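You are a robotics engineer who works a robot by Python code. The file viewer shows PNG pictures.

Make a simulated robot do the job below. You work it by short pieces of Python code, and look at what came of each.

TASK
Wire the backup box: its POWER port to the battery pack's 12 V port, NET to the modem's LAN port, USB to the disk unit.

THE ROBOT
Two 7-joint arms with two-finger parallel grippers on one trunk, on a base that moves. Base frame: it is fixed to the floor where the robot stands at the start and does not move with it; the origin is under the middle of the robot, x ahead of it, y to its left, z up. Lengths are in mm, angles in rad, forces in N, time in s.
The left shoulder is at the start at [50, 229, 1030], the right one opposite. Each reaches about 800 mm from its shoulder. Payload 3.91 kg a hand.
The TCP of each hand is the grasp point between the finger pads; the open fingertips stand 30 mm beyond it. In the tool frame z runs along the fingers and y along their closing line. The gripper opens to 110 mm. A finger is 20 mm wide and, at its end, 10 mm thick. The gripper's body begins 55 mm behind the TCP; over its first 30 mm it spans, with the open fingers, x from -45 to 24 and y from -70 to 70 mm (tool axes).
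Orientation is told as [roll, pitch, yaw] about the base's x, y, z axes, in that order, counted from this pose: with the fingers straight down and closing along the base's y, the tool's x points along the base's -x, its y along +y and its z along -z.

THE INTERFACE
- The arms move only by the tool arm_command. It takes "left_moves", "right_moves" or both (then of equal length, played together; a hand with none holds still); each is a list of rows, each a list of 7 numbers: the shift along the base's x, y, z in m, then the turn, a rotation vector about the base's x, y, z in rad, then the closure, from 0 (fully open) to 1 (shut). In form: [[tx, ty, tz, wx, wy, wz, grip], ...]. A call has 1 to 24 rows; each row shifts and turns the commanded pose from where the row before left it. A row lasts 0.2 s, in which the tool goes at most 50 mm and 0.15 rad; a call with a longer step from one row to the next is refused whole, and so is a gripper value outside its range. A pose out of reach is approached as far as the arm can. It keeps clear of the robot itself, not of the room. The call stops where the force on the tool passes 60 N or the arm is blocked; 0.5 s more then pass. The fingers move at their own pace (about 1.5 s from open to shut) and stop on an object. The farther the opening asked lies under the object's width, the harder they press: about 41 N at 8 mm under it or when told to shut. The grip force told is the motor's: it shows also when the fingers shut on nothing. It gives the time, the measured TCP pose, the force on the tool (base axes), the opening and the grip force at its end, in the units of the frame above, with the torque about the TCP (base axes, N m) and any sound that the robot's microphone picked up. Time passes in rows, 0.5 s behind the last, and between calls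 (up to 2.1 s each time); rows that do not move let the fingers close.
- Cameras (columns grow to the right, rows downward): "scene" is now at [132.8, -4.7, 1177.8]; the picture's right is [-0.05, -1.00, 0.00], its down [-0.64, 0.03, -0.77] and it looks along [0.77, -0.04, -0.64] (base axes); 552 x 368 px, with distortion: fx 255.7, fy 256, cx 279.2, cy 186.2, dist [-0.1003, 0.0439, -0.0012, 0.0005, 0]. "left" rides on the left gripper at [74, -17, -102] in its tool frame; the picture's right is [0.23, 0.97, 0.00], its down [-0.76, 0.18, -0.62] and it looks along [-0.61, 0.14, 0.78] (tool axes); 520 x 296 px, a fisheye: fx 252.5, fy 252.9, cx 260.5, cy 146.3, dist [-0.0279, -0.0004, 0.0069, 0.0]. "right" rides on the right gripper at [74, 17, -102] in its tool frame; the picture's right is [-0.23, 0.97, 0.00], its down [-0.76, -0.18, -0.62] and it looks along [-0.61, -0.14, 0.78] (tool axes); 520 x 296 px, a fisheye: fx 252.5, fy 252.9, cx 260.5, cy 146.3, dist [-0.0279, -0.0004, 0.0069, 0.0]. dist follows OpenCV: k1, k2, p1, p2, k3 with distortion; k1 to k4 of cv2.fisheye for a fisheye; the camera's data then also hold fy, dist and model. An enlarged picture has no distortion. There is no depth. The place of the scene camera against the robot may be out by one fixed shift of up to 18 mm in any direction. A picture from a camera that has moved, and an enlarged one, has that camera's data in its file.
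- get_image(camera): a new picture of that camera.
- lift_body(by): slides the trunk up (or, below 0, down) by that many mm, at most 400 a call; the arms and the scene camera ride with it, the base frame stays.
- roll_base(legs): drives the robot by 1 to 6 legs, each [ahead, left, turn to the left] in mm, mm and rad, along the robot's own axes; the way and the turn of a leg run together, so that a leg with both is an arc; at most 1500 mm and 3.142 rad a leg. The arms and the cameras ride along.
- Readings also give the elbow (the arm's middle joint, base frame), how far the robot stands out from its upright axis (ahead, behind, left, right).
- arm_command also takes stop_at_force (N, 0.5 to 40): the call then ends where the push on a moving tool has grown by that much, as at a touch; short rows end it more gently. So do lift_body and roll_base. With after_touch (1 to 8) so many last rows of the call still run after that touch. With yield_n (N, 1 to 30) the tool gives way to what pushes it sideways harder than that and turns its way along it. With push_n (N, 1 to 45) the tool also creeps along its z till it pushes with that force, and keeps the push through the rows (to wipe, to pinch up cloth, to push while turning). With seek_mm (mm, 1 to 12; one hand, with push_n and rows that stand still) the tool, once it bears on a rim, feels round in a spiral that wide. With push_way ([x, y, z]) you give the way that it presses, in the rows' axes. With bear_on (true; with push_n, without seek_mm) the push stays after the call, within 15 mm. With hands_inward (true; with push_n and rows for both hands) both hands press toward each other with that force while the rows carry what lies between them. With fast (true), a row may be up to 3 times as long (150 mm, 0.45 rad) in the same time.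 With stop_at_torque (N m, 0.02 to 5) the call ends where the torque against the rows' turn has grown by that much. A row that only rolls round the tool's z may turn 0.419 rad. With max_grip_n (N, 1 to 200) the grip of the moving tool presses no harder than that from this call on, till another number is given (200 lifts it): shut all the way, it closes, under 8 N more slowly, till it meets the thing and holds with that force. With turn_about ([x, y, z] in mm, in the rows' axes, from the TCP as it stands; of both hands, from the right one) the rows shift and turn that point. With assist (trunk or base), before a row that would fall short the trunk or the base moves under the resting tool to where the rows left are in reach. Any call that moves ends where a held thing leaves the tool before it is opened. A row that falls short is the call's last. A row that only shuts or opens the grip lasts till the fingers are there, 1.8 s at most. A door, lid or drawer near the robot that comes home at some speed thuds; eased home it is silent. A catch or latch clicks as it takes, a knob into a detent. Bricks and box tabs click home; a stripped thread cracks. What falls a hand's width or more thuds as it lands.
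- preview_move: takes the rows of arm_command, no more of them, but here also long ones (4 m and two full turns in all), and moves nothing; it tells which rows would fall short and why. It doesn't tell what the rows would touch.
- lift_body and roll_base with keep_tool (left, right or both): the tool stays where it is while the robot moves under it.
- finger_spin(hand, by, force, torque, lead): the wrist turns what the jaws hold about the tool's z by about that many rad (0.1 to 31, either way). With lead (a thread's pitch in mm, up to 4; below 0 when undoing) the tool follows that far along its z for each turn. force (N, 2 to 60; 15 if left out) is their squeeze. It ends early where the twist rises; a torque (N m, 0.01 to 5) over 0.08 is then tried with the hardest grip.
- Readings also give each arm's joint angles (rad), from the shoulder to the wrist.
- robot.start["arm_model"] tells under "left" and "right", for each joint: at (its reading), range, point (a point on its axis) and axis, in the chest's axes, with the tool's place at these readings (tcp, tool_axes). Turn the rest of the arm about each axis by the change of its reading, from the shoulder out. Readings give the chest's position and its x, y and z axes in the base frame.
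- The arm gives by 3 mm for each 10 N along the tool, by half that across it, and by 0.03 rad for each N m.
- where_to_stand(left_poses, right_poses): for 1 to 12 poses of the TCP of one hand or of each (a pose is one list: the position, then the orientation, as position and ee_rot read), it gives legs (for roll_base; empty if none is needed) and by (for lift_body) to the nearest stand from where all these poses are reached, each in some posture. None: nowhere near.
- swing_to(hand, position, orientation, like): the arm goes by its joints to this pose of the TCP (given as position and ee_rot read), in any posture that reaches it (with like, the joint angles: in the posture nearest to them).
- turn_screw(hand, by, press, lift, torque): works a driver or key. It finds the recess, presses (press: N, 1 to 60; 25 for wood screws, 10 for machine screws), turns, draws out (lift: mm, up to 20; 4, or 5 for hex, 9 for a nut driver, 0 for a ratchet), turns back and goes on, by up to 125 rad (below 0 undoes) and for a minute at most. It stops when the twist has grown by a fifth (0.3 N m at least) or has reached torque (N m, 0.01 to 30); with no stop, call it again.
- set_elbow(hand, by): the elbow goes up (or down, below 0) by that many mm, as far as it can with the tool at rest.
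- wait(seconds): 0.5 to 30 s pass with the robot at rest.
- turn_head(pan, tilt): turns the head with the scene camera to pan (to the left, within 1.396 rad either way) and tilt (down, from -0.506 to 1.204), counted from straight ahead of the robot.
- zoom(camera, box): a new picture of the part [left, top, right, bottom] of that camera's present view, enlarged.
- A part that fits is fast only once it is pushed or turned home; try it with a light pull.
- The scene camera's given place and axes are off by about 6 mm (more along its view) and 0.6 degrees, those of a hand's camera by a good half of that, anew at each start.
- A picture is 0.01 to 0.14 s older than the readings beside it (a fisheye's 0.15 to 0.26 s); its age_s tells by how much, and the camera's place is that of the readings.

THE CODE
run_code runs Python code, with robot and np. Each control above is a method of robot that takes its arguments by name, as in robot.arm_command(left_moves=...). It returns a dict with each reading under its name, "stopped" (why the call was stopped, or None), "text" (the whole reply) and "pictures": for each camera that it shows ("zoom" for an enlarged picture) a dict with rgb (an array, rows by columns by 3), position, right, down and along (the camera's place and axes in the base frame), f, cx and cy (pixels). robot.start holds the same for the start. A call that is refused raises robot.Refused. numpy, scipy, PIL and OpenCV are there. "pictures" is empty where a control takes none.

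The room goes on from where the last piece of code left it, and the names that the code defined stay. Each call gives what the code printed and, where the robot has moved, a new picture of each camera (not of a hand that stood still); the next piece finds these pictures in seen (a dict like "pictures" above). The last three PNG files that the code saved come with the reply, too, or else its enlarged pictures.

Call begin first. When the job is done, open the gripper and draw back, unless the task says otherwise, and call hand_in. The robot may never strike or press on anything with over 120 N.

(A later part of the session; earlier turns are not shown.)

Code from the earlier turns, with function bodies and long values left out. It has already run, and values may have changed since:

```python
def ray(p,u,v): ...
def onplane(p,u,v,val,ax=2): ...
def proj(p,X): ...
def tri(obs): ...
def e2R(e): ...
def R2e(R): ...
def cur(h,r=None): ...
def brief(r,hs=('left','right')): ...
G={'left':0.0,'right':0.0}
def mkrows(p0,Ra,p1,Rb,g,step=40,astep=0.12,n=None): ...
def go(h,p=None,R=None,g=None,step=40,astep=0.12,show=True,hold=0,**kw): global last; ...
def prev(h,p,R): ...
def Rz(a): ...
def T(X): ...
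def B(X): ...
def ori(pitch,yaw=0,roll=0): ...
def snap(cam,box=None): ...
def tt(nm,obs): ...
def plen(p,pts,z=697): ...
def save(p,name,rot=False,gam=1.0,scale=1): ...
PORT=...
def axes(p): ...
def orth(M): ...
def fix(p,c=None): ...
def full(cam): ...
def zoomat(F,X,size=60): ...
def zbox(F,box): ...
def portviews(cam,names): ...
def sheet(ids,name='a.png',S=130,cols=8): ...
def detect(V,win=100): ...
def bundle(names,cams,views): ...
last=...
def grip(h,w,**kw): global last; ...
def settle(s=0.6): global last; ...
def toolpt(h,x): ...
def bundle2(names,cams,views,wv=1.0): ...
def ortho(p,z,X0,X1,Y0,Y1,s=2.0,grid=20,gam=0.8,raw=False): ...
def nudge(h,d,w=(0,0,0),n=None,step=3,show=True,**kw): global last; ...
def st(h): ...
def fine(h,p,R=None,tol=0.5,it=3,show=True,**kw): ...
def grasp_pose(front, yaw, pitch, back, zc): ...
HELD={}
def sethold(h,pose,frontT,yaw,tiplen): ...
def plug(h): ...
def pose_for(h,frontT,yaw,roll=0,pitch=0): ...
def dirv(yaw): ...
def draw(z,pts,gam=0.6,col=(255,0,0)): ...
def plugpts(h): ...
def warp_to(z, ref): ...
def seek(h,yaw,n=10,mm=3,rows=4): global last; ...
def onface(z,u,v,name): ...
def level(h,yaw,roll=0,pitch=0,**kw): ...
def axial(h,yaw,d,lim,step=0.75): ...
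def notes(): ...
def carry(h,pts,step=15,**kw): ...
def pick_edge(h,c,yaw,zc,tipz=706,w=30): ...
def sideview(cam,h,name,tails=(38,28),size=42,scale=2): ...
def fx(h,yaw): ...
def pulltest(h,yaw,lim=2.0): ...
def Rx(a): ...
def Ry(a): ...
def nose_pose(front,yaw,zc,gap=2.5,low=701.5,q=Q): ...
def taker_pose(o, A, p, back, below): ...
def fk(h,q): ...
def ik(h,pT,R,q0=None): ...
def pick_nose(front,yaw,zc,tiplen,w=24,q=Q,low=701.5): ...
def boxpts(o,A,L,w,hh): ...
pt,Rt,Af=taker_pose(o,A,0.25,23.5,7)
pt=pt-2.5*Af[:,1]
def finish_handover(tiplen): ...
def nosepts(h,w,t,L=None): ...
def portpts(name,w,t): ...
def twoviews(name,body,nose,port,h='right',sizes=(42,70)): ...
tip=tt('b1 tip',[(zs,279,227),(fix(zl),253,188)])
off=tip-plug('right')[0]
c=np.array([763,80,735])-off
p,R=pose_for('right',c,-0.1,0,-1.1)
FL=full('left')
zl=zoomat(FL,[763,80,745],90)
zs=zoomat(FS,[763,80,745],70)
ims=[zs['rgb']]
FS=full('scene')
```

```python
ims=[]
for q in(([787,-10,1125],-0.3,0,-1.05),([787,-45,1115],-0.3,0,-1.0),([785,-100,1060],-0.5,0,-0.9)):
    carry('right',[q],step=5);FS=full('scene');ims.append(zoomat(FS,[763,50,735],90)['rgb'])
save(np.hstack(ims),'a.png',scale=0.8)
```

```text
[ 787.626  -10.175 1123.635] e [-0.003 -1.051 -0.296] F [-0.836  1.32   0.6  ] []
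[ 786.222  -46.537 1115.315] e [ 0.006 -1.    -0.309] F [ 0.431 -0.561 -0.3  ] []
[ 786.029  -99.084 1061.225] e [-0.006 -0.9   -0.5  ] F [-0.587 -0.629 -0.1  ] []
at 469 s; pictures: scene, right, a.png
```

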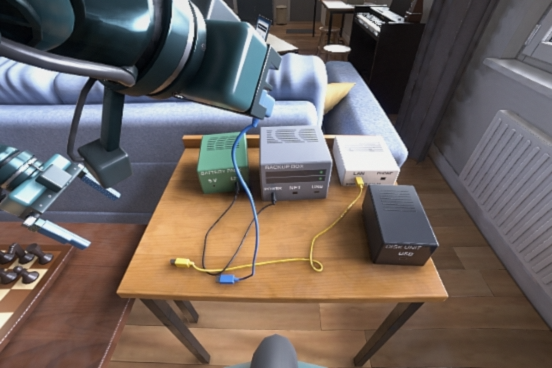

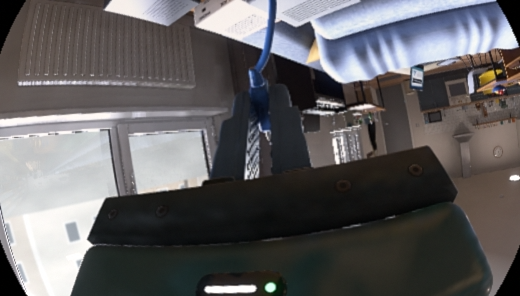

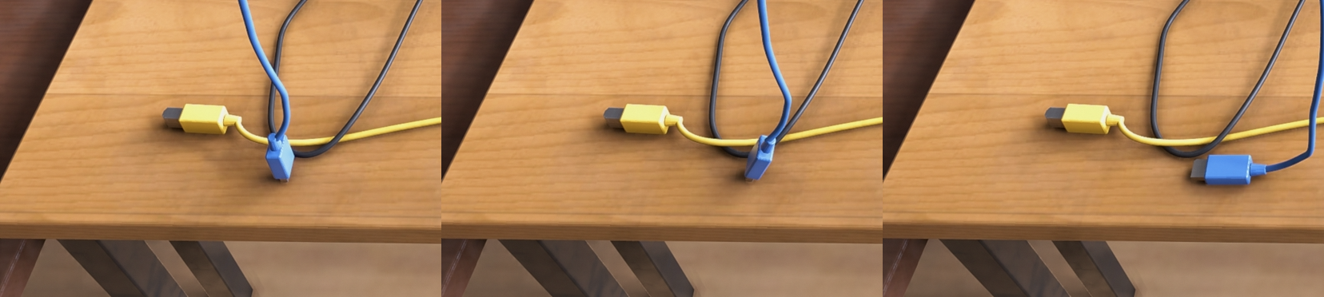

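```python
carry('right',[([785,-190,1000],-0.9,0,-0.6),([785,-270,910],-1.3,0,-0.3)],step=10)
G['left']=1-34/110
go('left',B([800,170,860]),ori(0,-0.3),show=False)
go('left',B([775,80,840]),ori(0.1,1.0),show=False)
fine('left',[765,15,790],ori(0.1,1.5),it=1);settle()
FL=full('left');z=zoomat(FL,[765,-5,708],120)
save(ortho(z,709,725,815,-60,50,7,10),'a.png')
```

```text
[ 784.442 -190.518  999.402] e [ 0.    -0.594 -0.906] F [-0.272  0.237  0.9  ] []
[ 785.511 -269.877  909.171] e [-0.004 -0.303 -1.3  ] F [ 0.138  0.285 -0.5  ] []
left T [765.214  16.643 787.2  ] e [-0.001  0.096  1.505] F [ 0.384 -0.151 -0.4  ] tq [-0.02   0.003 -0.01 ] w 33.8 ff 0.1 | stopped: None
at 482 s; pictures: scene, right, left, a.png
```

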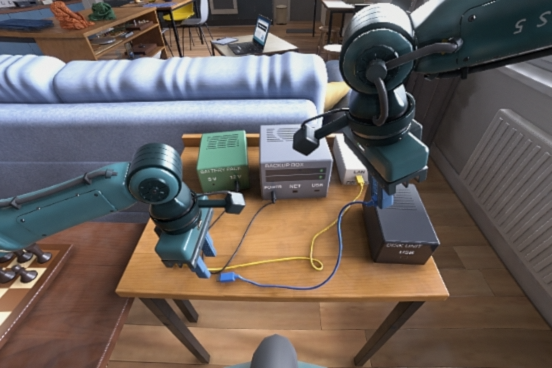

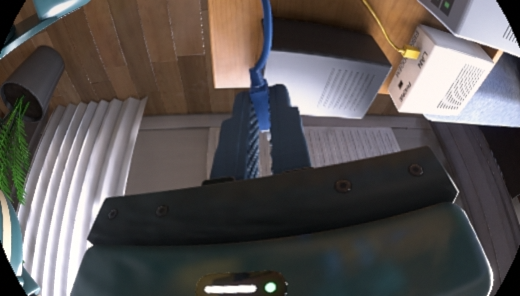

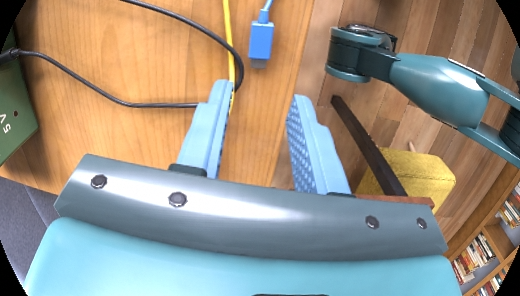

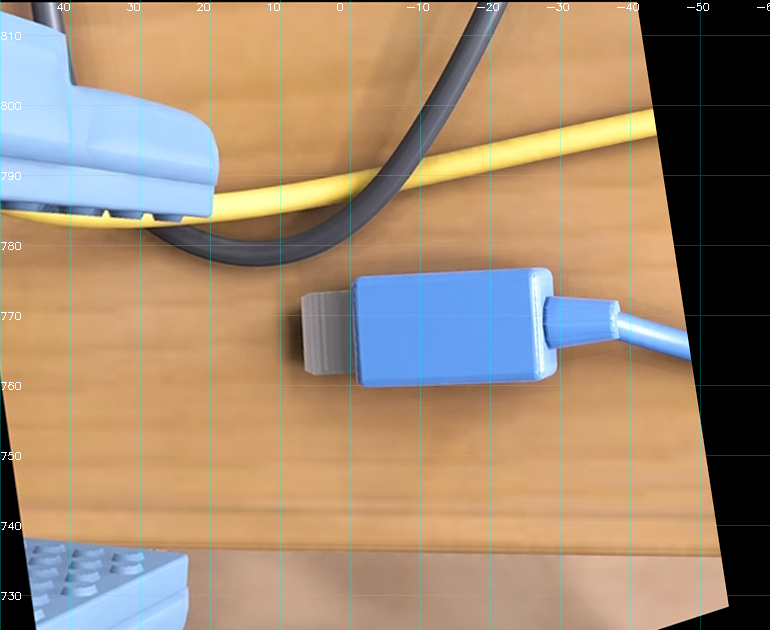

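```python
pick_edge('left',[768.0,-20],1.61,704.5,704.3,w=23)
carry('left',[([766,40,722],1.57),([764,112,716],1.57)],step=10)
carry('right',[([775,-255,800],-1.5,0,-0.1),([768,-255,730],-1.57,0,0)],step=8)
FS=full('scene');save(zoomat(FS,[780,-60,710],240),'a.png',scale=1.5)
```

```text
left T [767.217 -19.724 734.9  ] e [-0.003  0.001  1.618] F [-0.858 -0.392 -0.5  ] tq [ 0.003  0.02  -0.01 ] w 22.5 ff 0.0 | stopped: None
left T [767.217 -19.724 735.   ] e [-0.003  0.     1.618] F [0.112 0.086 0.5  ] tq [-0.01   0.001  0.02 ] w 14.7 ff 40.8 | stopped: None
left T [768.325 -18.961 752.3  ] e [-0.003  0.001  1.618] F [-0.491  0.871  0.   ] tq [-0.007  0.021  0.03 ] w 14.7 ff 40.9 | stopped: None
[766.079  38.343 722.2  ] e [-0.005 -0.004  1.577] F [ 0.371 -0.25   0.7  ] []
[762.761 107.252 718.407] e [-0.011  0.02   1.571] F [  0.376 -12.555   5.5  ] []
[ 775.642 -259.808  802.367] e [-0.003 -0.114 -1.502] F [-0.129  1.328  0.1  ] []
[ 768.651 -257.747  730.9  ] e [-0.004 -0.001 -1.573] F [ 0.021 -0.608  0.3  ] []
at 498 s; pictures: scene, right, left, a.png
```

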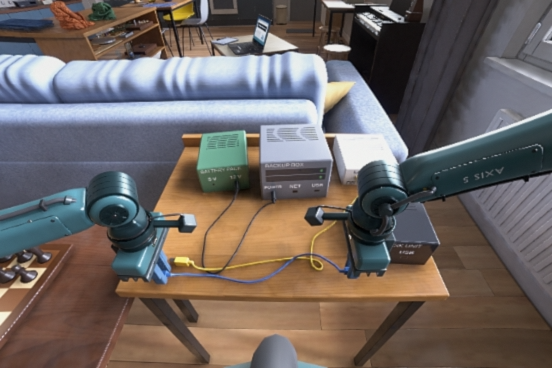

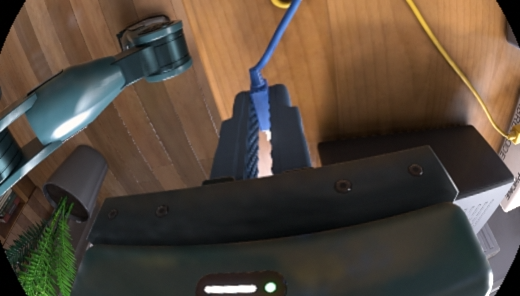

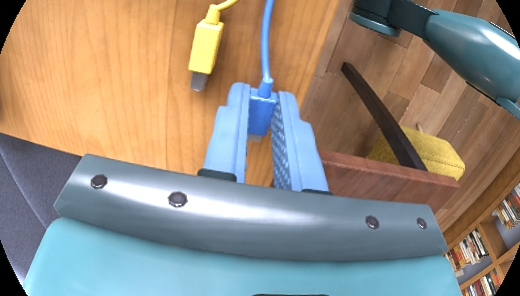

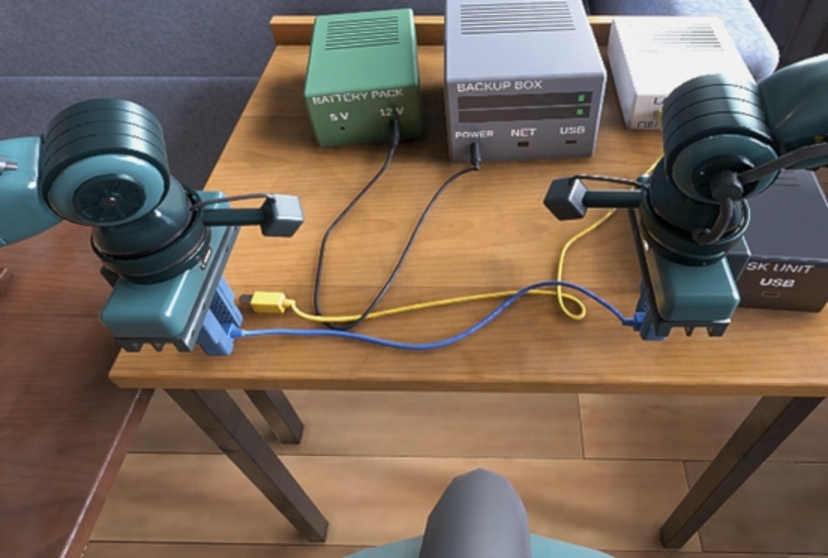

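```python
carry('left',[([764,122,712],1.57)],step=4,stop_at_force=4)
nudge('left',[0,0,-12],step=1.5,stop_at_force=3)
carry('right',[([768,-258,714],-1.57,0,0)],step=4,stop_at_force=4)
nudge('right',[0,0,-10],step=1.5,stop_at_force=3)
grip('right',34);nudge('right',[0,0,40],step=8,show=False)
grip('left',26);nudge('left',[0,0,40],step=8,show=False)
go('right',B([790,-330,900]),ori(0,-0.6),show=False)
G['left']=1-36/110
fine('left',[790,135,800],ori(0.2,1.5),it=1);settle(1.5)
FS=full('scene');save(zoomat(FS,[780,-60,710],240),'a.png',scale=1.5)
FL=full('left');Zy=zoomat(FL,[785,100,712],130)
save(ortho(Zy,716,740,830,55,155,7,10),'b.png')
```

```text
[763.904 123.061 712.201] e [0.004 0.004 1.575] F [-0.108  0.72  -0.5  ] []
left T [766.091 123.632 735.8  ] e [0.004 0.004 1.575] F [-0.388 -0.655  1.1  ] tq [-0.004 -0.03   0.02 ] w 14.7 ff 41.1 | stopped: stopped in row 7 (left hand): the force on the tool changed by as much as was asked; the commanded pose now lies on the row's line, as far along as the tool got
  > stopped in row 7 (left hand): the force on the tool changed by as much as was asked; the commanded pose now lies on the row's line, as far along as the tool got
[ 767.664 -256.664  712.8  ] e [-0.005 -0.003 -1.573] F [ 0.992 -0.13  -0.1  ] []
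right T [ 767.134 -256.41   734.1  ] e [-0.004 -0.001 -1.573] F [-0.414 -0.854  0.2  ] tq [ 0.    0.   -0.02] w 8.5 ff 40.1 | stopped: stopped in row 6 (right hand): the force on the tool changed by as much as was asked; the commanded pose now lies on the row's line, as far along as the tool got
  > stopped in row 6 (right hand): the force on the tool changed by as much as was asked; the commanded pose now lies on the row's line, as far along as the tool got
left T [790.959 138.735 799.4  ] e [-0.001  0.203  1.5  ] F [1.009 0.776 0.2  ] tq [-0.031 -0.006 -0.01 ] w 35.7 ff 0.0 | stopped: None
at 513 s; pictures: scene, right, left, a.png, b.png
```

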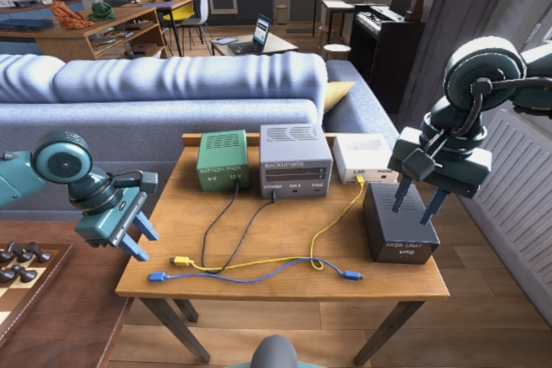

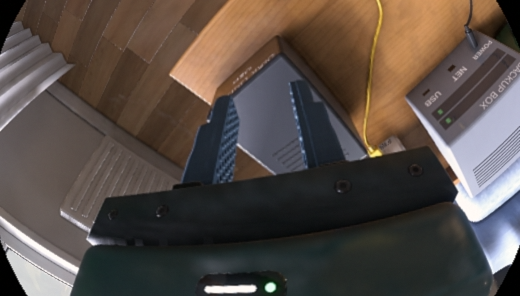

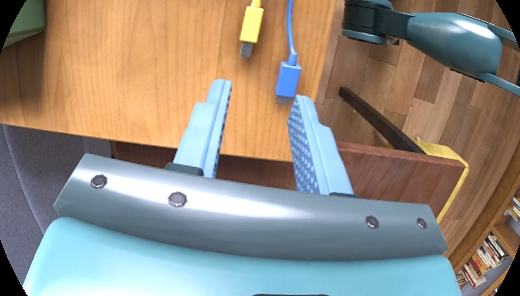

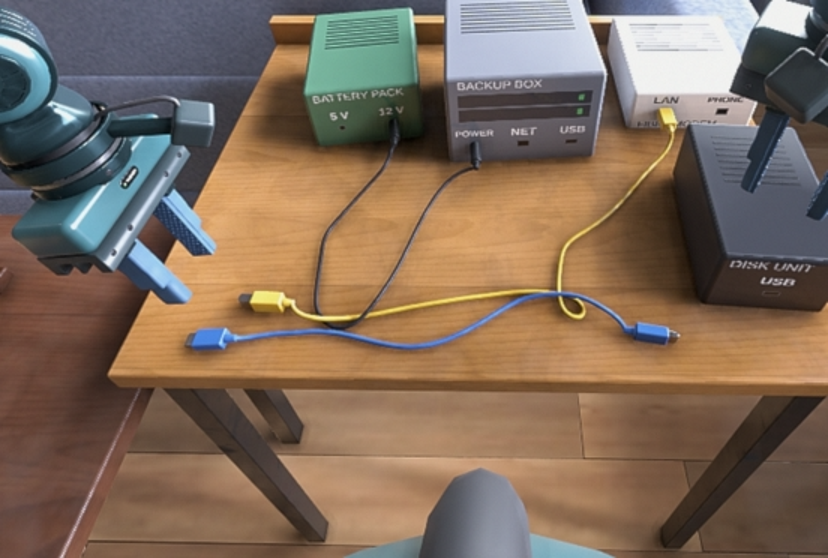

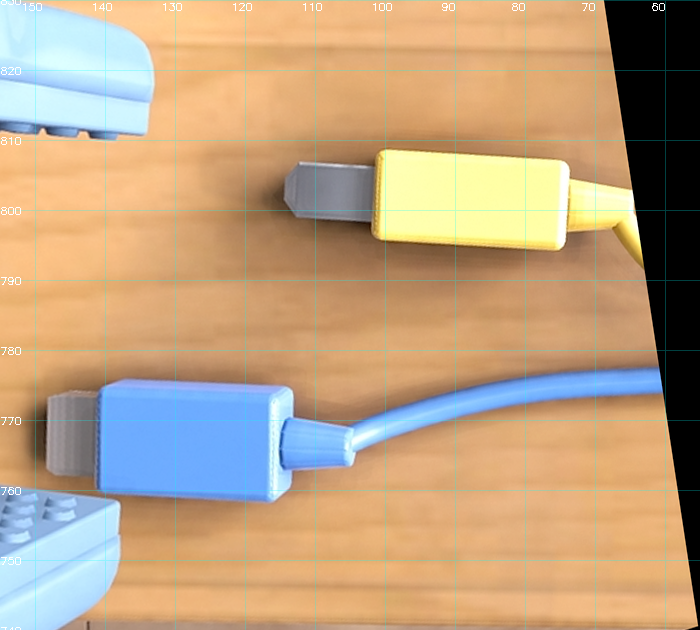

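```python
ok=pick_nose([802.3,101.5],1.515,708.0,13,w=19)
if ok:
    carry('left',[([820,60,770],1.1),([835,-20,795],0.5),([835,-100,805],0.1,-0.785)],step=10,stop_at_force=4)
    settle()
FS=full('scene');save(zoomat(FS,[830,-80,740],220),'a.png',scale=1.5)
```

```text
left T [803.755 124.759 733.4  ] e [0.    0.355 1.514] F [-0.224 -0.172  0.2  ] tq [-0.001 -0.01   0.02 ] w 18.7 ff 0.0 | stopped: None
left T [803.742 124.659 733.4  ] e [0.    0.355 1.514] F [ 0.151  0.384 -0.2  ] tq [ 0.003  0.02  -0.04 ] w 6.6 ff 41.1 | stopped: None
left T [804.665 125.547 758.8  ] e [-0.     0.354  1.514] F [ 0.31  0.06 -0.9 ] tq [ 0.007 -0.021  0.01 ] w 6.6 ff 41.2 | stopped: None
[819.996  59.113 769.507] e [0.    0.351 1.101] F [-0.397  0.052 -0.1  ] []
[831.567 -21.706 793.893] e [0.    0.359 0.499] F [ 0.   0.  -0.7] []
[838.556 -99.965 806.25 ] e [-0.821  0.244 -0.159] F [-0.31 -0.06 -0.2 ] []
at 533 s; pictures: scene, left, a.png
```

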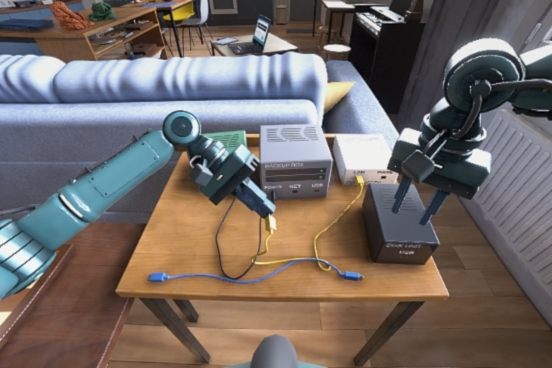

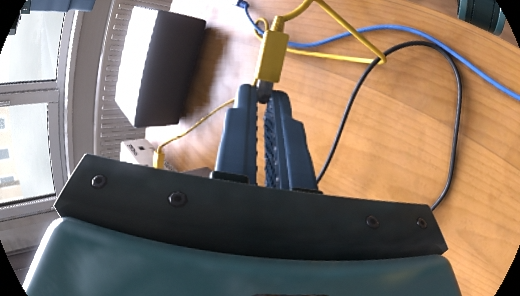

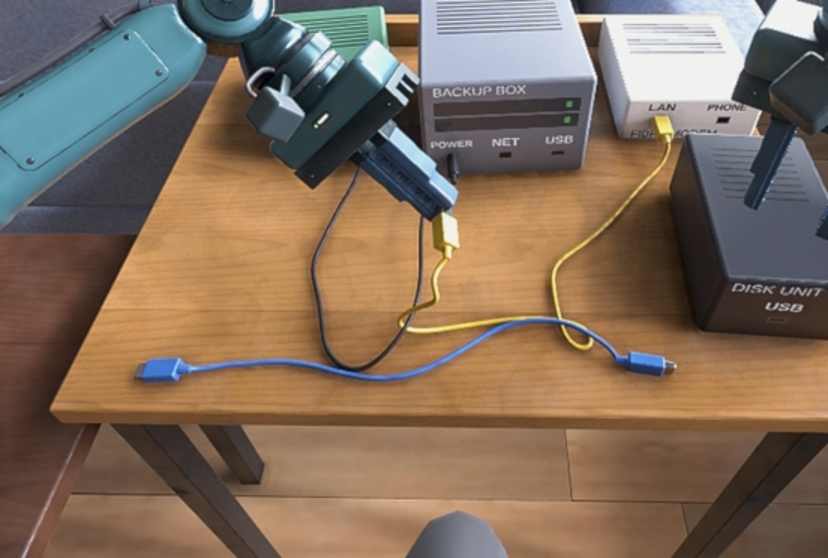

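```python
def approach_take(pp,back,below,body,w=34):
    global pt,Rt,Af
    o,A=plug('left');pt,Rt,Af=taker_pose(o,A,pp,back,below)
    G['right']=1-w/110
    p1=pt+Af[:,2]*110-Af[:,0]*30;prev('right',B(p1),Rt)
    go('right',B(p1),Rt,show=False,step=25);st('right')
    o,A=plug('left');pt,Rt,Af=taker_pose(o,A,pp,back,below)
    fine('right',pt+Af[:,2]*35,Rt,it=2,step=10);settle();st('left')
    o,A=plug('left');FR=full('right');Zh=zoomat(FR,o-12*A[:,0],80)
    save(draw(Zh,boxpts(o,A,*body),gam=1.2),'a.png',rot=True,scale=1.5)
    print('px/mm',Zh['f']*1.5/np.linalg.norm(T(Zh['position'])-o),'off',Af.T@(T(cur('right')[0])-pt))
approach_take(0.5,23,8,(26.3,12,16))
```

```text
every row is in reach
right T [ 790.557 -198.357  902.2  ] e [ 0.845 -0.358 -0.268] F [-0.332  0.548 -0.2  ] tq [0.   0.   0.04] w 33.5 ff 0.1 | stopped: None
right T [ 813.337 -144.455  846.7  ] e [ 0.849 -0.344 -0.269] F [0.026 0.198 0.2  ] tq [ 0.021  0.007 -0.03 ] w 33.5 ff 0.0 | stopped: None
left T [859.957 -79.45  824.3  ] e [-0.821  0.242 -0.159] F [0.535 0.233 0.4  ] tq [ 0.015 -0.042 -0.02 ] w 6.6 ff 41.1 | stopped: None
px/mm 11.690413882256639 off [-0.801 -1.445 35.198]
at 539 s; pictures: scene, right, a.png
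```

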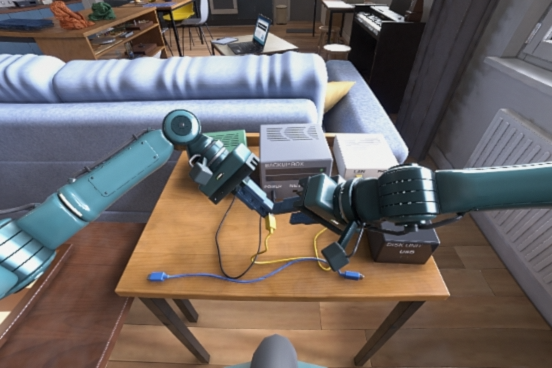

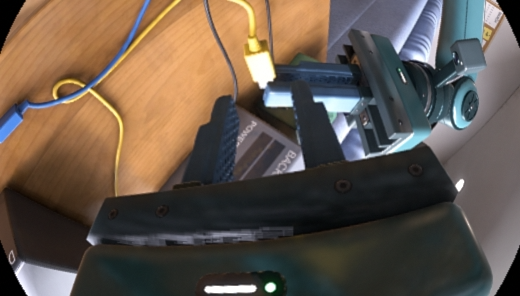

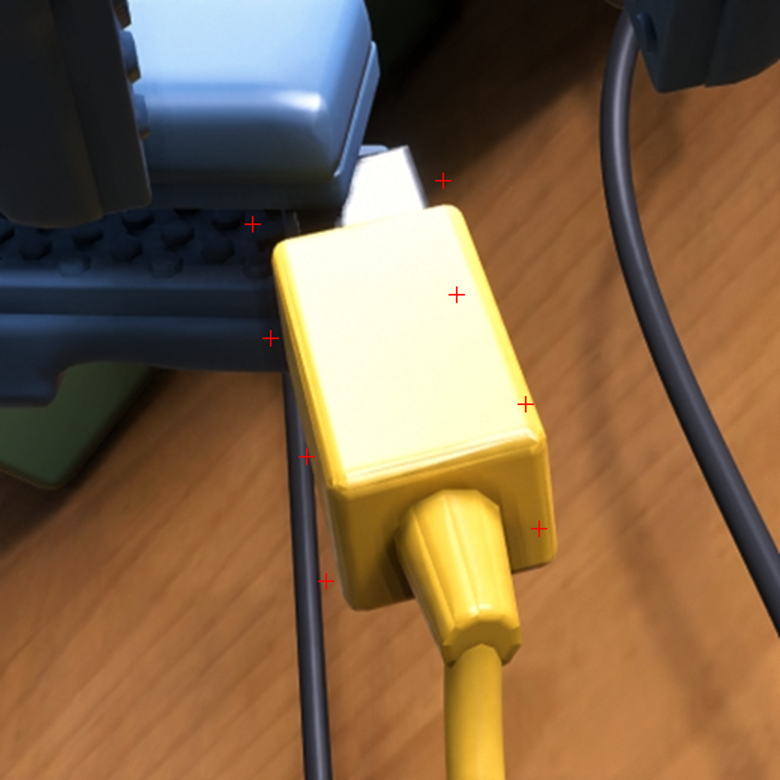

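```python
def slide_on(corr):
    global pt
    pt=pt+Af@np.array(corr,float)
    fine('right',pt+Af[:,2]*15,Rt,it=1,step=4,stop_at_force=4,show=False)
    fine('right',pt,Rt,it=3,step=3,stop_at_force=4);settle();st('left')
    o,A=plug('left');FR=full('right');FL=full('left');Zh=zoomat(FR,o-12*A[:,0],90);Zh2=zoomat(FL,o-10*A[:,0],90)
    save(np.hstack([Zh['rgb'][::-1,::-1],Zh2['rgb'][::-1,::-1]]),'a.png')
slide_on([-1.0,-1.2,-1.5])
```

```text
right T [ 810.392 -116.84   820.9  ] e [ 0.849 -0.346 -0.268] F [-0.306  0.746  0.2  ] tq [ 0.02  -0.003 -0.02 ] w 33.5 ff 0.1 | stopped: None
left T [859.957 -79.45  824.3  ] e [-0.821  0.242 -0.159] F [ 1.125 -0.651  0.3  ] tq [ 0.005 -0.041 -0.01 ] w 6.6 ff 40.9 | stopped: None
at 544 s; pictures: scene, right, a.png
```

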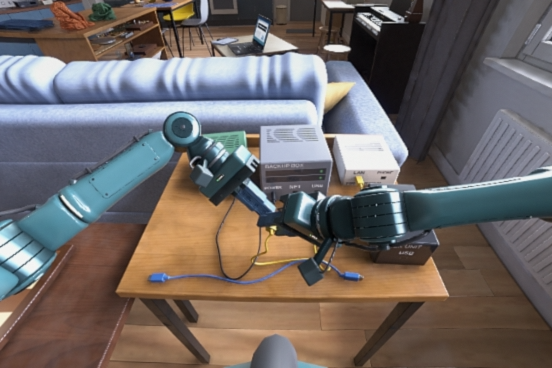

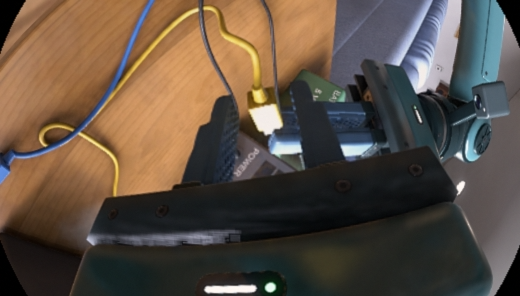

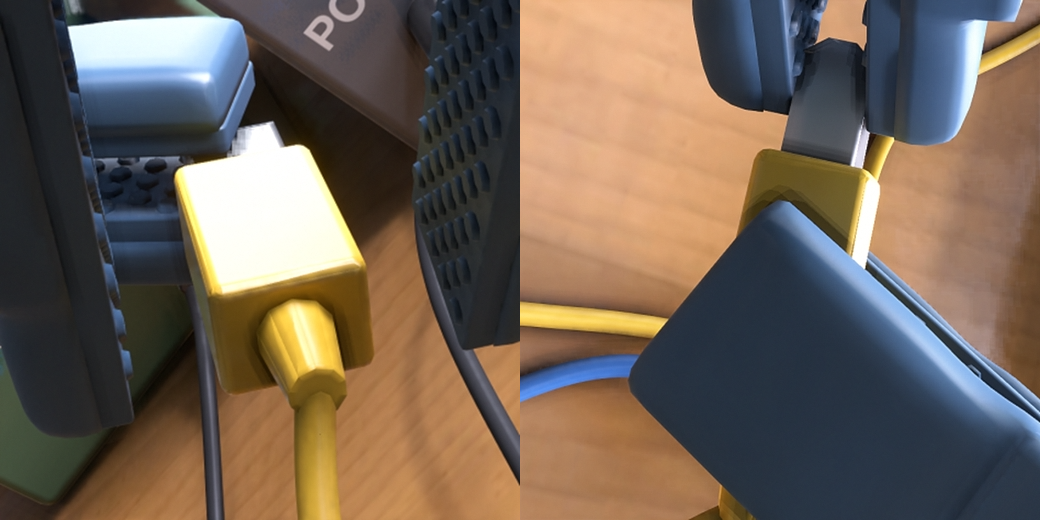

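```python
finish_handover(13)
HELD['right']['o']=HELD['right']['o']+HELD['right']['A']@np.array([-1.0,0,-1.5])
go('left',B([830,70,900]),ori(-0.3,-0.5),show=False)
yw=0.057;tgt=np.array(PORT['NET'])
carry('right',[([860,-125,785],yw,0.0),([925,-158,745],yw),(tgt-30*dirv(yw),yw)],step=8,stop_at_force=4)
G['left']=1-80/110
p=[850,-25,815];R=ori(-0.65,-0.85);print(ik('left',p,R))
go('left',B(p),R,show=False);st('left')
p,R=pose_for('right',tgt-18*dirv(yw),yw);fine('right',p,R,step=2,tol=0.4,it=4,stop_at_force=4);settle()
twoviews('NET',(26.3,16,12),(12,8),(13,9.3))
```

```text
right T [ 810.305 -116.728  821.   ] e [ 0.851 -0.346 -0.269] F [0.526 0.94  0.4  ] tq [-0.006 -0.05   0.01 ] w 14.8 ff 40.9 | stopped: None
left T [859.944 -79.549 824.1  ] e [-0.821  0.242 -0.157] F [-0.026 -0.198 -1.2  ] tq [ 0.01  -0.001 -0.01 ] w 6.6 ff 40.9 | stopped: None
{'o': array([-16.537,   0.   ,  32.255]), 'A': array([[-0.879,  0.005, -0.476],
       [ 0.002,  1.   ,  0.005],
       [ 0.476,  0.003, -0.879]]), 'tip': 13}
left T [874.627 -69.064 831.6  ] e [-0.821  0.242 -0.157] F [ 0.806 -0.005  0.4  ] tq [ 0.019 -0.013 -0.02 ] w 24.0 ff 0.1 | stopped: None
[ 858.967 -126.679  784.46 ] e [-0.    -0.498  0.056] F [-0.021  0.608 -0.4  ] []
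[ 925.651 -158.252  745.834] e [ 0.014 -0.497  0.052] F [-0.754  0.401  1.1  ] []
[ 955.763 -158.356  731.703] e [ 0.004 -0.496  0.046] F [-0.673 -0.517  0.   ] []
(array([ 1.027,  0.842, -1.155,  2.12 ,  1.049, -1.129,  0.354]), 0.0)
left T [848.651 -27.849 811.2  ] e [ 0.006 -0.645 -0.854] F [ 0.086 -0.112 -0.5  ] tq [ 0.015 -0.042 -0.04 ] w 80.1 ff 0.0 | stopped: None
right T [ 939.46  -159.431  752.7  ] e [ 0.005 -0.498  0.05 ] F [ 0.104  0.793 -0.4  ] tq [-0.009  0.011 -0.03 ] w 14.8 ff 41.0 | stopped: None
front [ 968.366 -157.731  730.761] axes [-0.001 -0.002  0.055]
left px/mm 9.05443905496628 right [-0.612 -0.779  0.134] down [-0.285  0.059 -0.957]
right px/mm 16.90690466617019 right [-0.149 -0.982 -0.114] down [-0.379  0.163 -0.911]
at 565 s; pictures: scene, right, left, a.png, b.png
```

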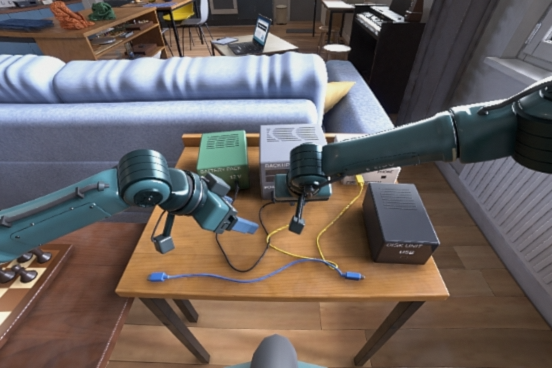

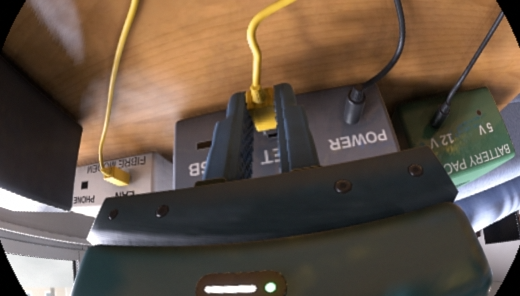

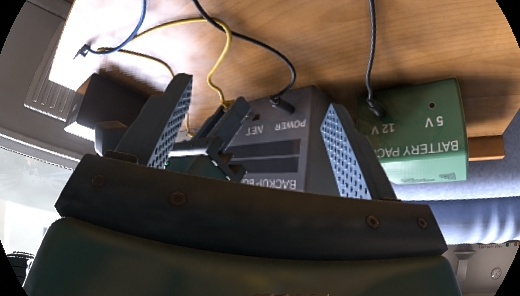

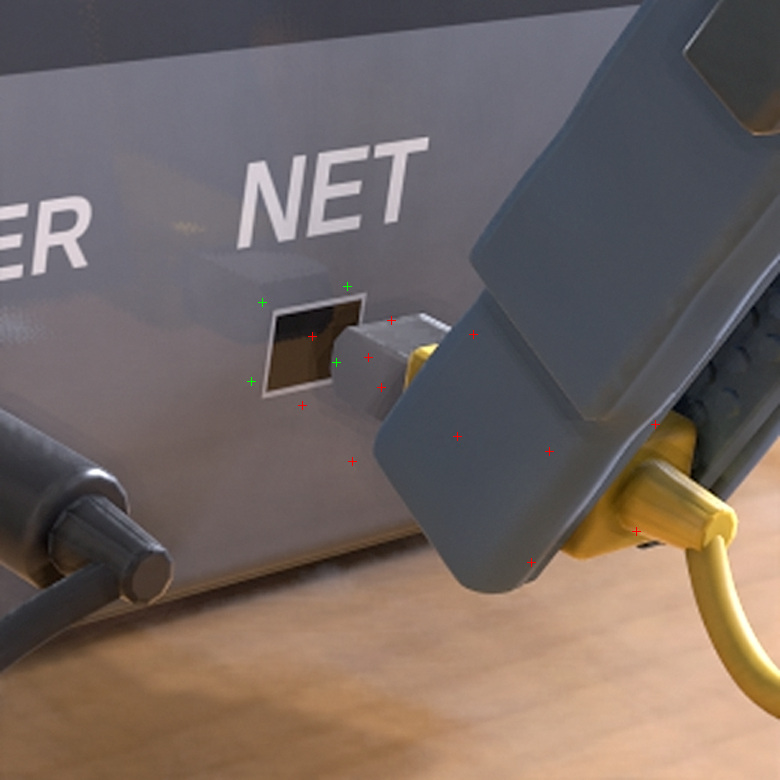

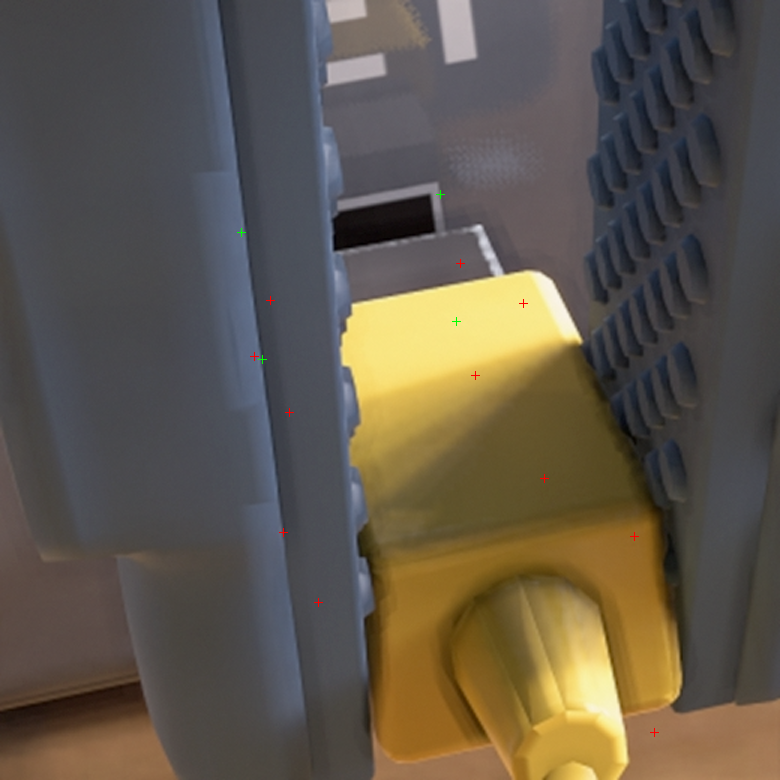

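```python
t2=tgt+[0,2.1,-1.8]
p,R=pose_for('right',t2-16.5*dirv(yw),yw);fine('right',p,R,step=2,tol=0.35,it=4)
for k in range(4):
    axial('right',yw,2.0,5,step=0.7)
    if last['stopped'] or fx('right',yw)<-4:break
settle();twoviews('NET',(26.3,16,12),(12,8),(13,9.3))
```

```text
right T [ 939.133 -155.758  751.2  ] e [ 0.005 -0.498  0.049] F [-0.267  1.043 -0.9  ] tq [ 0.02  -0.003  0.   ] w 14.8 ff 41.3 | stopped: None
front [ 971.078 -153.922  728.661] axis [0.998 0.056 0.002] F [-0.024  0.412 -0.2  ] [] None
front [ 972.282 -155.722  729.689] axis [0.998 0.055 0.003] F [-0.117 -0.08  -0.1  ] [] None
front [ 973.977 -152.973  728.103] axis [ 0.998  0.057 -0.   ] F [-2.063  0.39   0.5  ] [] None
front [ 974.694 -154.047  729.845] axis [ 0.998  0.057 -0.002] F [-1.997 -0.335  0.9  ] [] STOP
front [ 974.694 -154.047  729.745] axes [0.    0.002 0.057]
left px/mm 8.983069168225027 right [-0.612 -0.779  0.134] down [-0.285  0.06  -0.957]
right px/mm 16.998191517436894 right [-0.147 -0.983 -0.111] down [-0.386  0.161 -0.908]
at 572 s; pictures: scene, right, a.png, b.png
```

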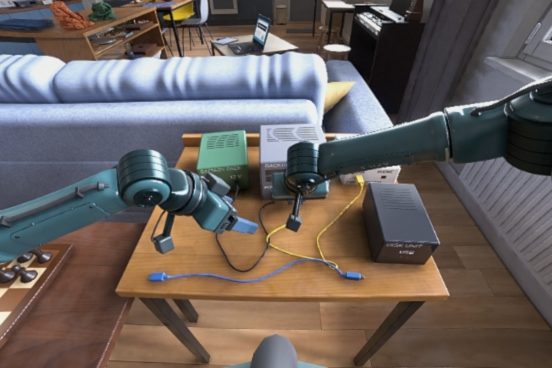

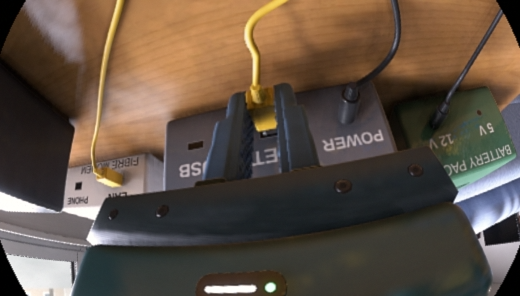

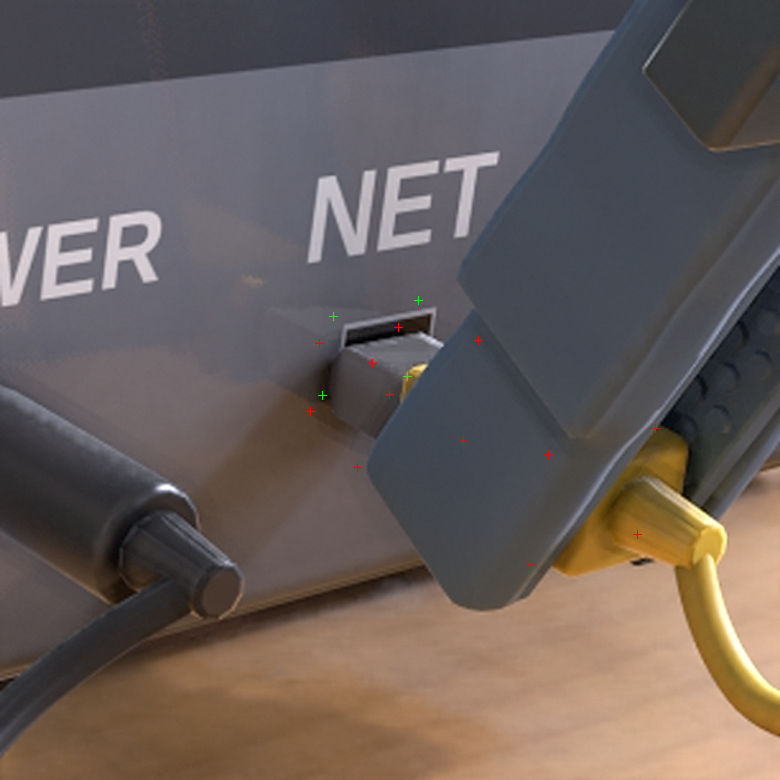

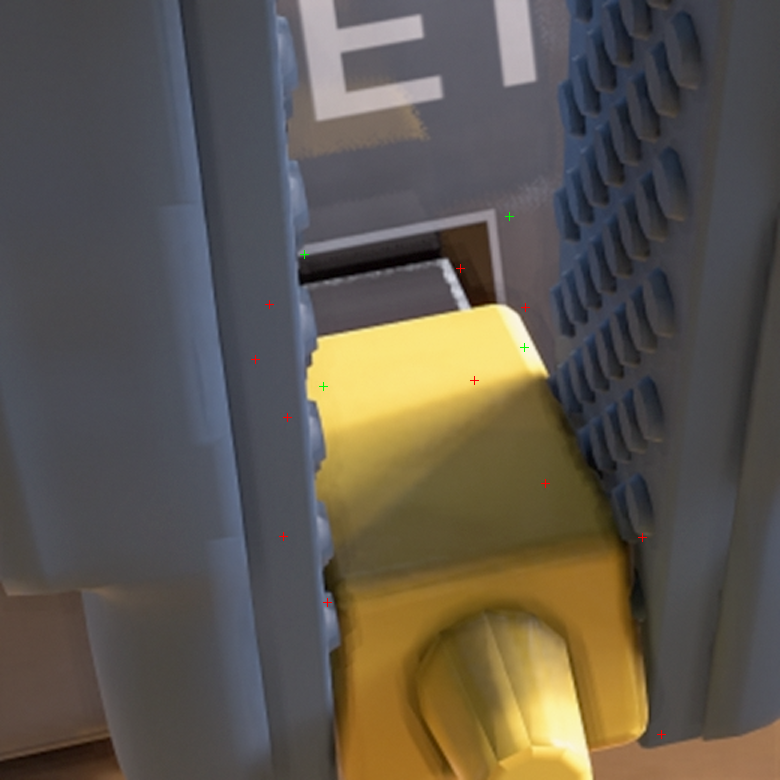

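```python
nudge('right',-2*dirv(yw),step=1,show=False)
nudge('right',[0,-1.7,1.2],step=1,show=False);settle()
axial('right',yw,2.0,5,step=0.7);settle()
twoviews('NET',(26.3,16,12),(12,8),(13,9.3))
```

```text
front [ 973.472 -156.021  729.92 ] axis [ 0.998  0.056 -0.003] F [ 0.104 -0.528  0.2  ] [] None
front [ 973.287 -155.896  729.82 ] axes [0.01  0.003 0.056]
left px/mm 8.979308394424974 right [-0.612 -0.779  0.134] down [-0.285  0.059 -0.957]
right px/mm 16.975779331200833 right [-0.146 -0.982 -0.122] down [-0.385  0.17  -0.907]
at 576 s; pictures: scene, a.png, b.png
```

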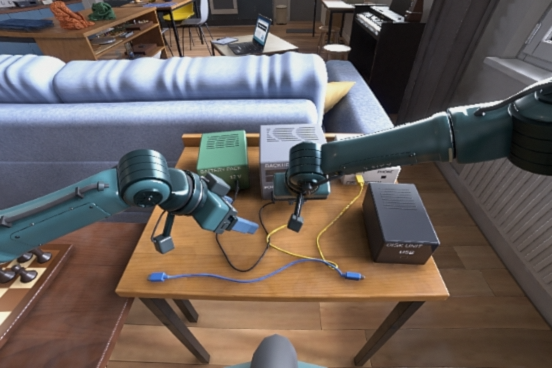

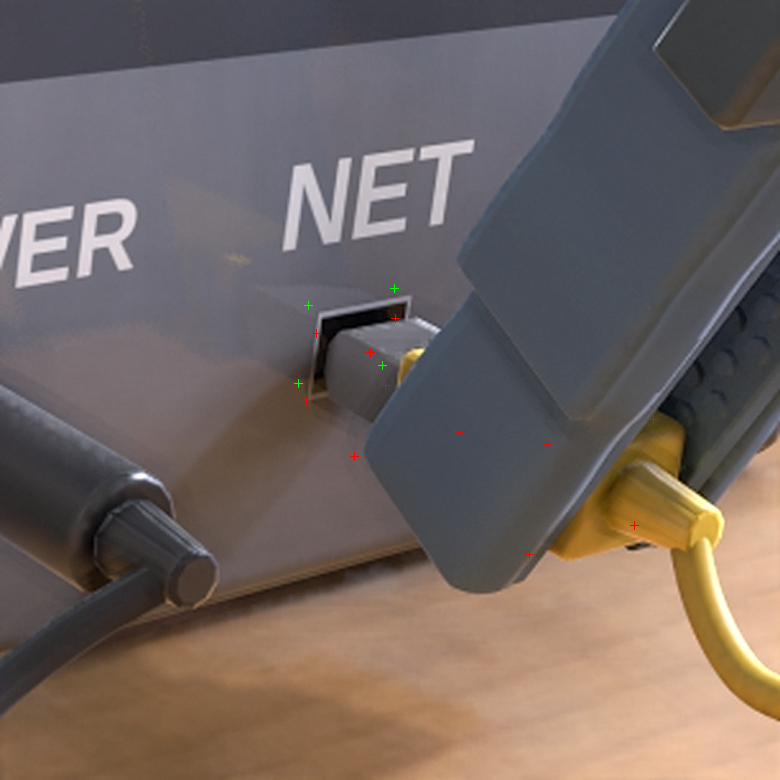

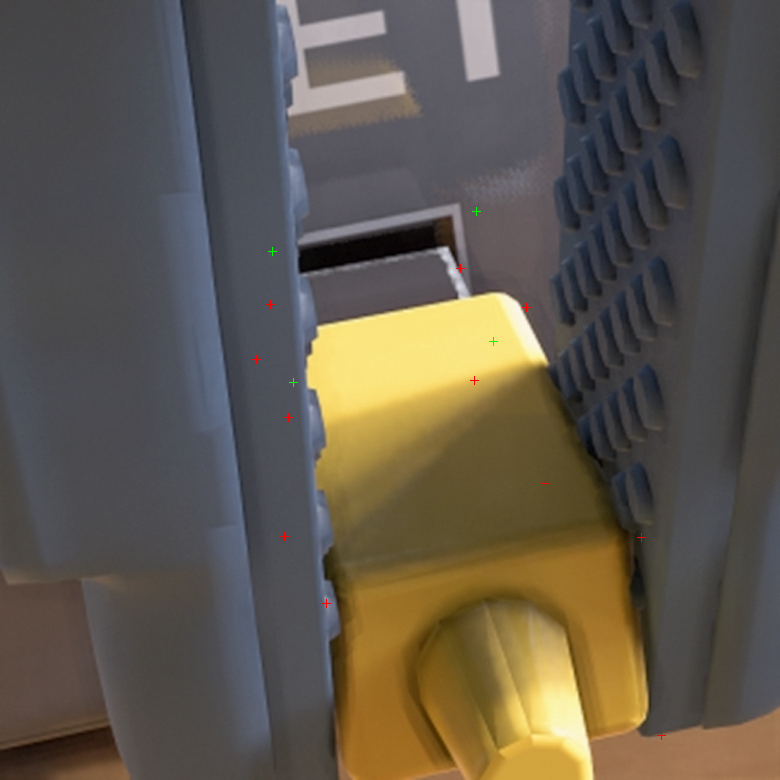

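```python
nudge('right',[0,0,0.3],show=False)
for k in range(10):
    axial('right',yw,2.0,9,step=0.7)
    if last['stopped'] or 'snap' in last['text'] or fx('right',yw)<-15:break
twoviews('NET',(26.3,16,12),(12,8),(13,9.3))
```

```text
front [ 976.12  -155.056  728.72 ] axis [ 0.998  0.056 -0.003] F [-0.977 -0.324  0.6  ] [] None
front [ 977.07  -156.322  730.419] axis [ 0.998  0.056 -0.003] F [-3.181  0.398  0.5  ] [] None
front [ 978.142 -156.523  731.191] axis [ 0.999  0.054 -0.004] F [-3.293 -0.191  0.7  ] [] None
front [ 981.872 -156.704  730.319] axis [ 0.999  0.054 -0.003] F [-3.872 -1.099  1.4  ] [] None
front [ 982.775 -155.783  730.545] axis [ 0.998  0.055 -0.009] F [-7.3   -1.468  0.4  ] [] None
front [ 982.347 -157.09   730.688] axis [ 0.998  0.057 -0.011] F [-10.07   -1.046   1.1  ] [] None
front [ 985.119 -156.803  730.188] axis [ 0.998  0.055 -0.011] F [-8.466 -0.637  1.6  ] [] None
front [ 987.113 -155.88   730.004] axis [ 0.998  0.058 -0.007] F [-8.724 -0.385  1.9  ] ['heard: snap'] None
front [ 987.113 -155.88   730.004] axes [0.009 0.007 0.058]
left px/mm 8.743890349953364 right [-0.612 -0.779  0.133] down [-0.284  0.059 -0.957]
right px/mm 16.885307521710633 right [-0.145 -0.982 -0.121] down [-0.392  0.17  -0.904]
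at 583 s; pictures: scene, right, a.png, b.png
```

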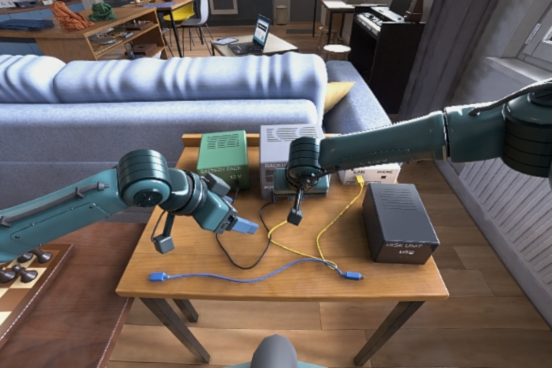

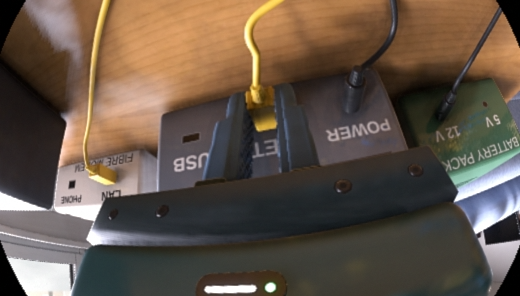

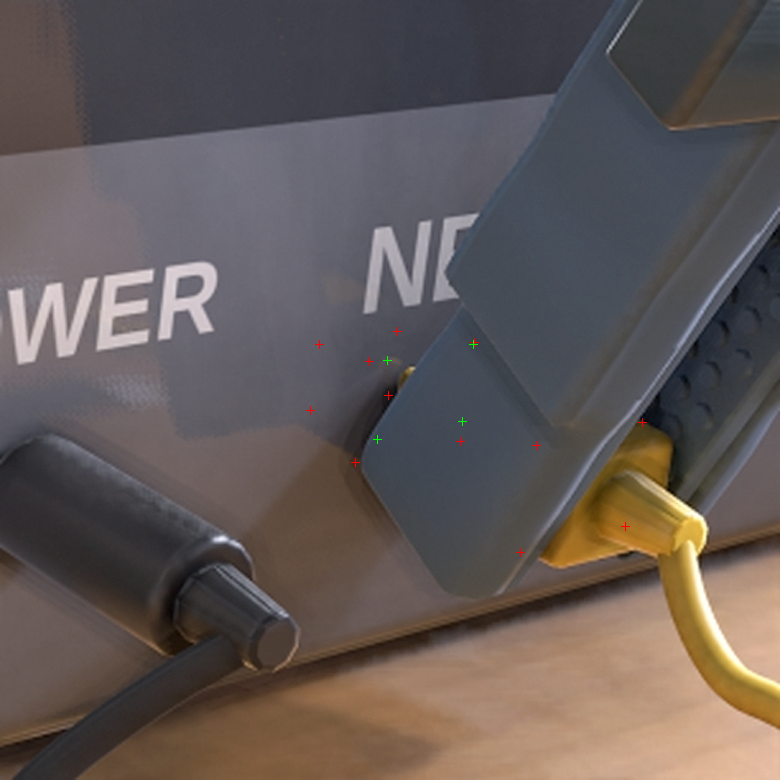

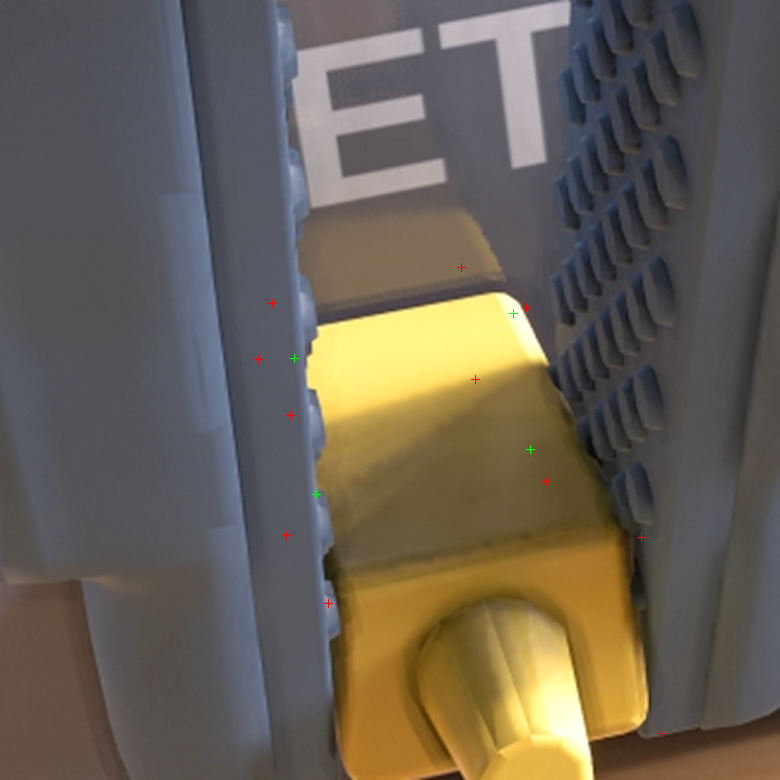

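```python
for k in range(4):
    axial('right',yw,1.3,9,step=0.5)
    if last['stopped'] or fx('right',yw)<-13:break
pulltest('right',yw,2.0)
axial('right',yw,1.3,8)
grip('right',27);st('right')
p,R=cur('right');nudge('right',T(-R[:,2]*50),step=5,stop_at_force=5)
FL=full('left');z=zoomat(FL,[972,-157,731],42);save(z,'a.png',rot=True,scale=1.4)
go('right',B([880,-250,870]),ori(-0.3,0),show=False)
go('left',B([820,60,880]),ori(-0.3,-0.4),show=False)
go('left',B([820,200,900]),ori(0,0),show=False)
go('right',B([820,-400,930]),ori(-0.2,0),show=False);settle()
FS=full('scene');Zs=zoomat(FS,[840,-110,705],240);save(Zs,'b.png',scale=1.6)
```

```text
front [ 986.258 -155.227  730.547] axis [ 0.998  0.056 -0.009] F [-11.865  -1.928   3.3  ] [] None
front [ 986.274 -155.285  730.561] axis [ 0.998  0.058 -0.012] F [-13.891  -1.341   4.5  ] [] None
front [ 986.32  -155.316  730.618] axis [ 0.998  0.057 -0.01 ] F [-10.721  -0.719   1.1  ] [] None
front [ 986.337 -155.274  730.618] axis [ 0.998  0.055 -0.01 ] F [-9.536 -1.452  0.4  ] [] None
front [ 986.405 -155.25   730.633] axis [ 0.998  0.059 -0.006] F [-7.414  0.08   0.9  ] [] None
front [ 986.287 -155.237  730.534] axis [ 0.998  0.06  -0.006] F [-2.196  1.84  -0.7  ] [] None
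front [ 986.326 -155.203  730.462] axis [ 0.998  0.059 -0.005] F [-0.613  0.523  0.3  ] [] None
front [ 986.369 -155.341  730.634] axis [0.998 0.056 0.001] F [ 2.512 -0.17  -0.4  ] [] None
front [ 986.325 -155.343  730.576] axis [ 0.998  0.056 -0.001] F [-0.13  -0.688  0.8  ] [] None
right T [ 957.421 -157.04   752.5  ] e [ 0.014 -0.495  0.047] F [ 0.323  0.159 -0.2  ] tq [-0.03   0.004  0.02 ] w 26.6 ff 0.1 | stopped: None
right T [ 935.73  -158.641  796.5  ] e [ 0.014 -0.497  0.047] F [0.112 0.086 0.7  ] tq [0.001 0.01  0.   ] w 26.6 ff 0.0 | stopped: None
at 598 s; pictures: scene, right, left, a.png, b.png
```

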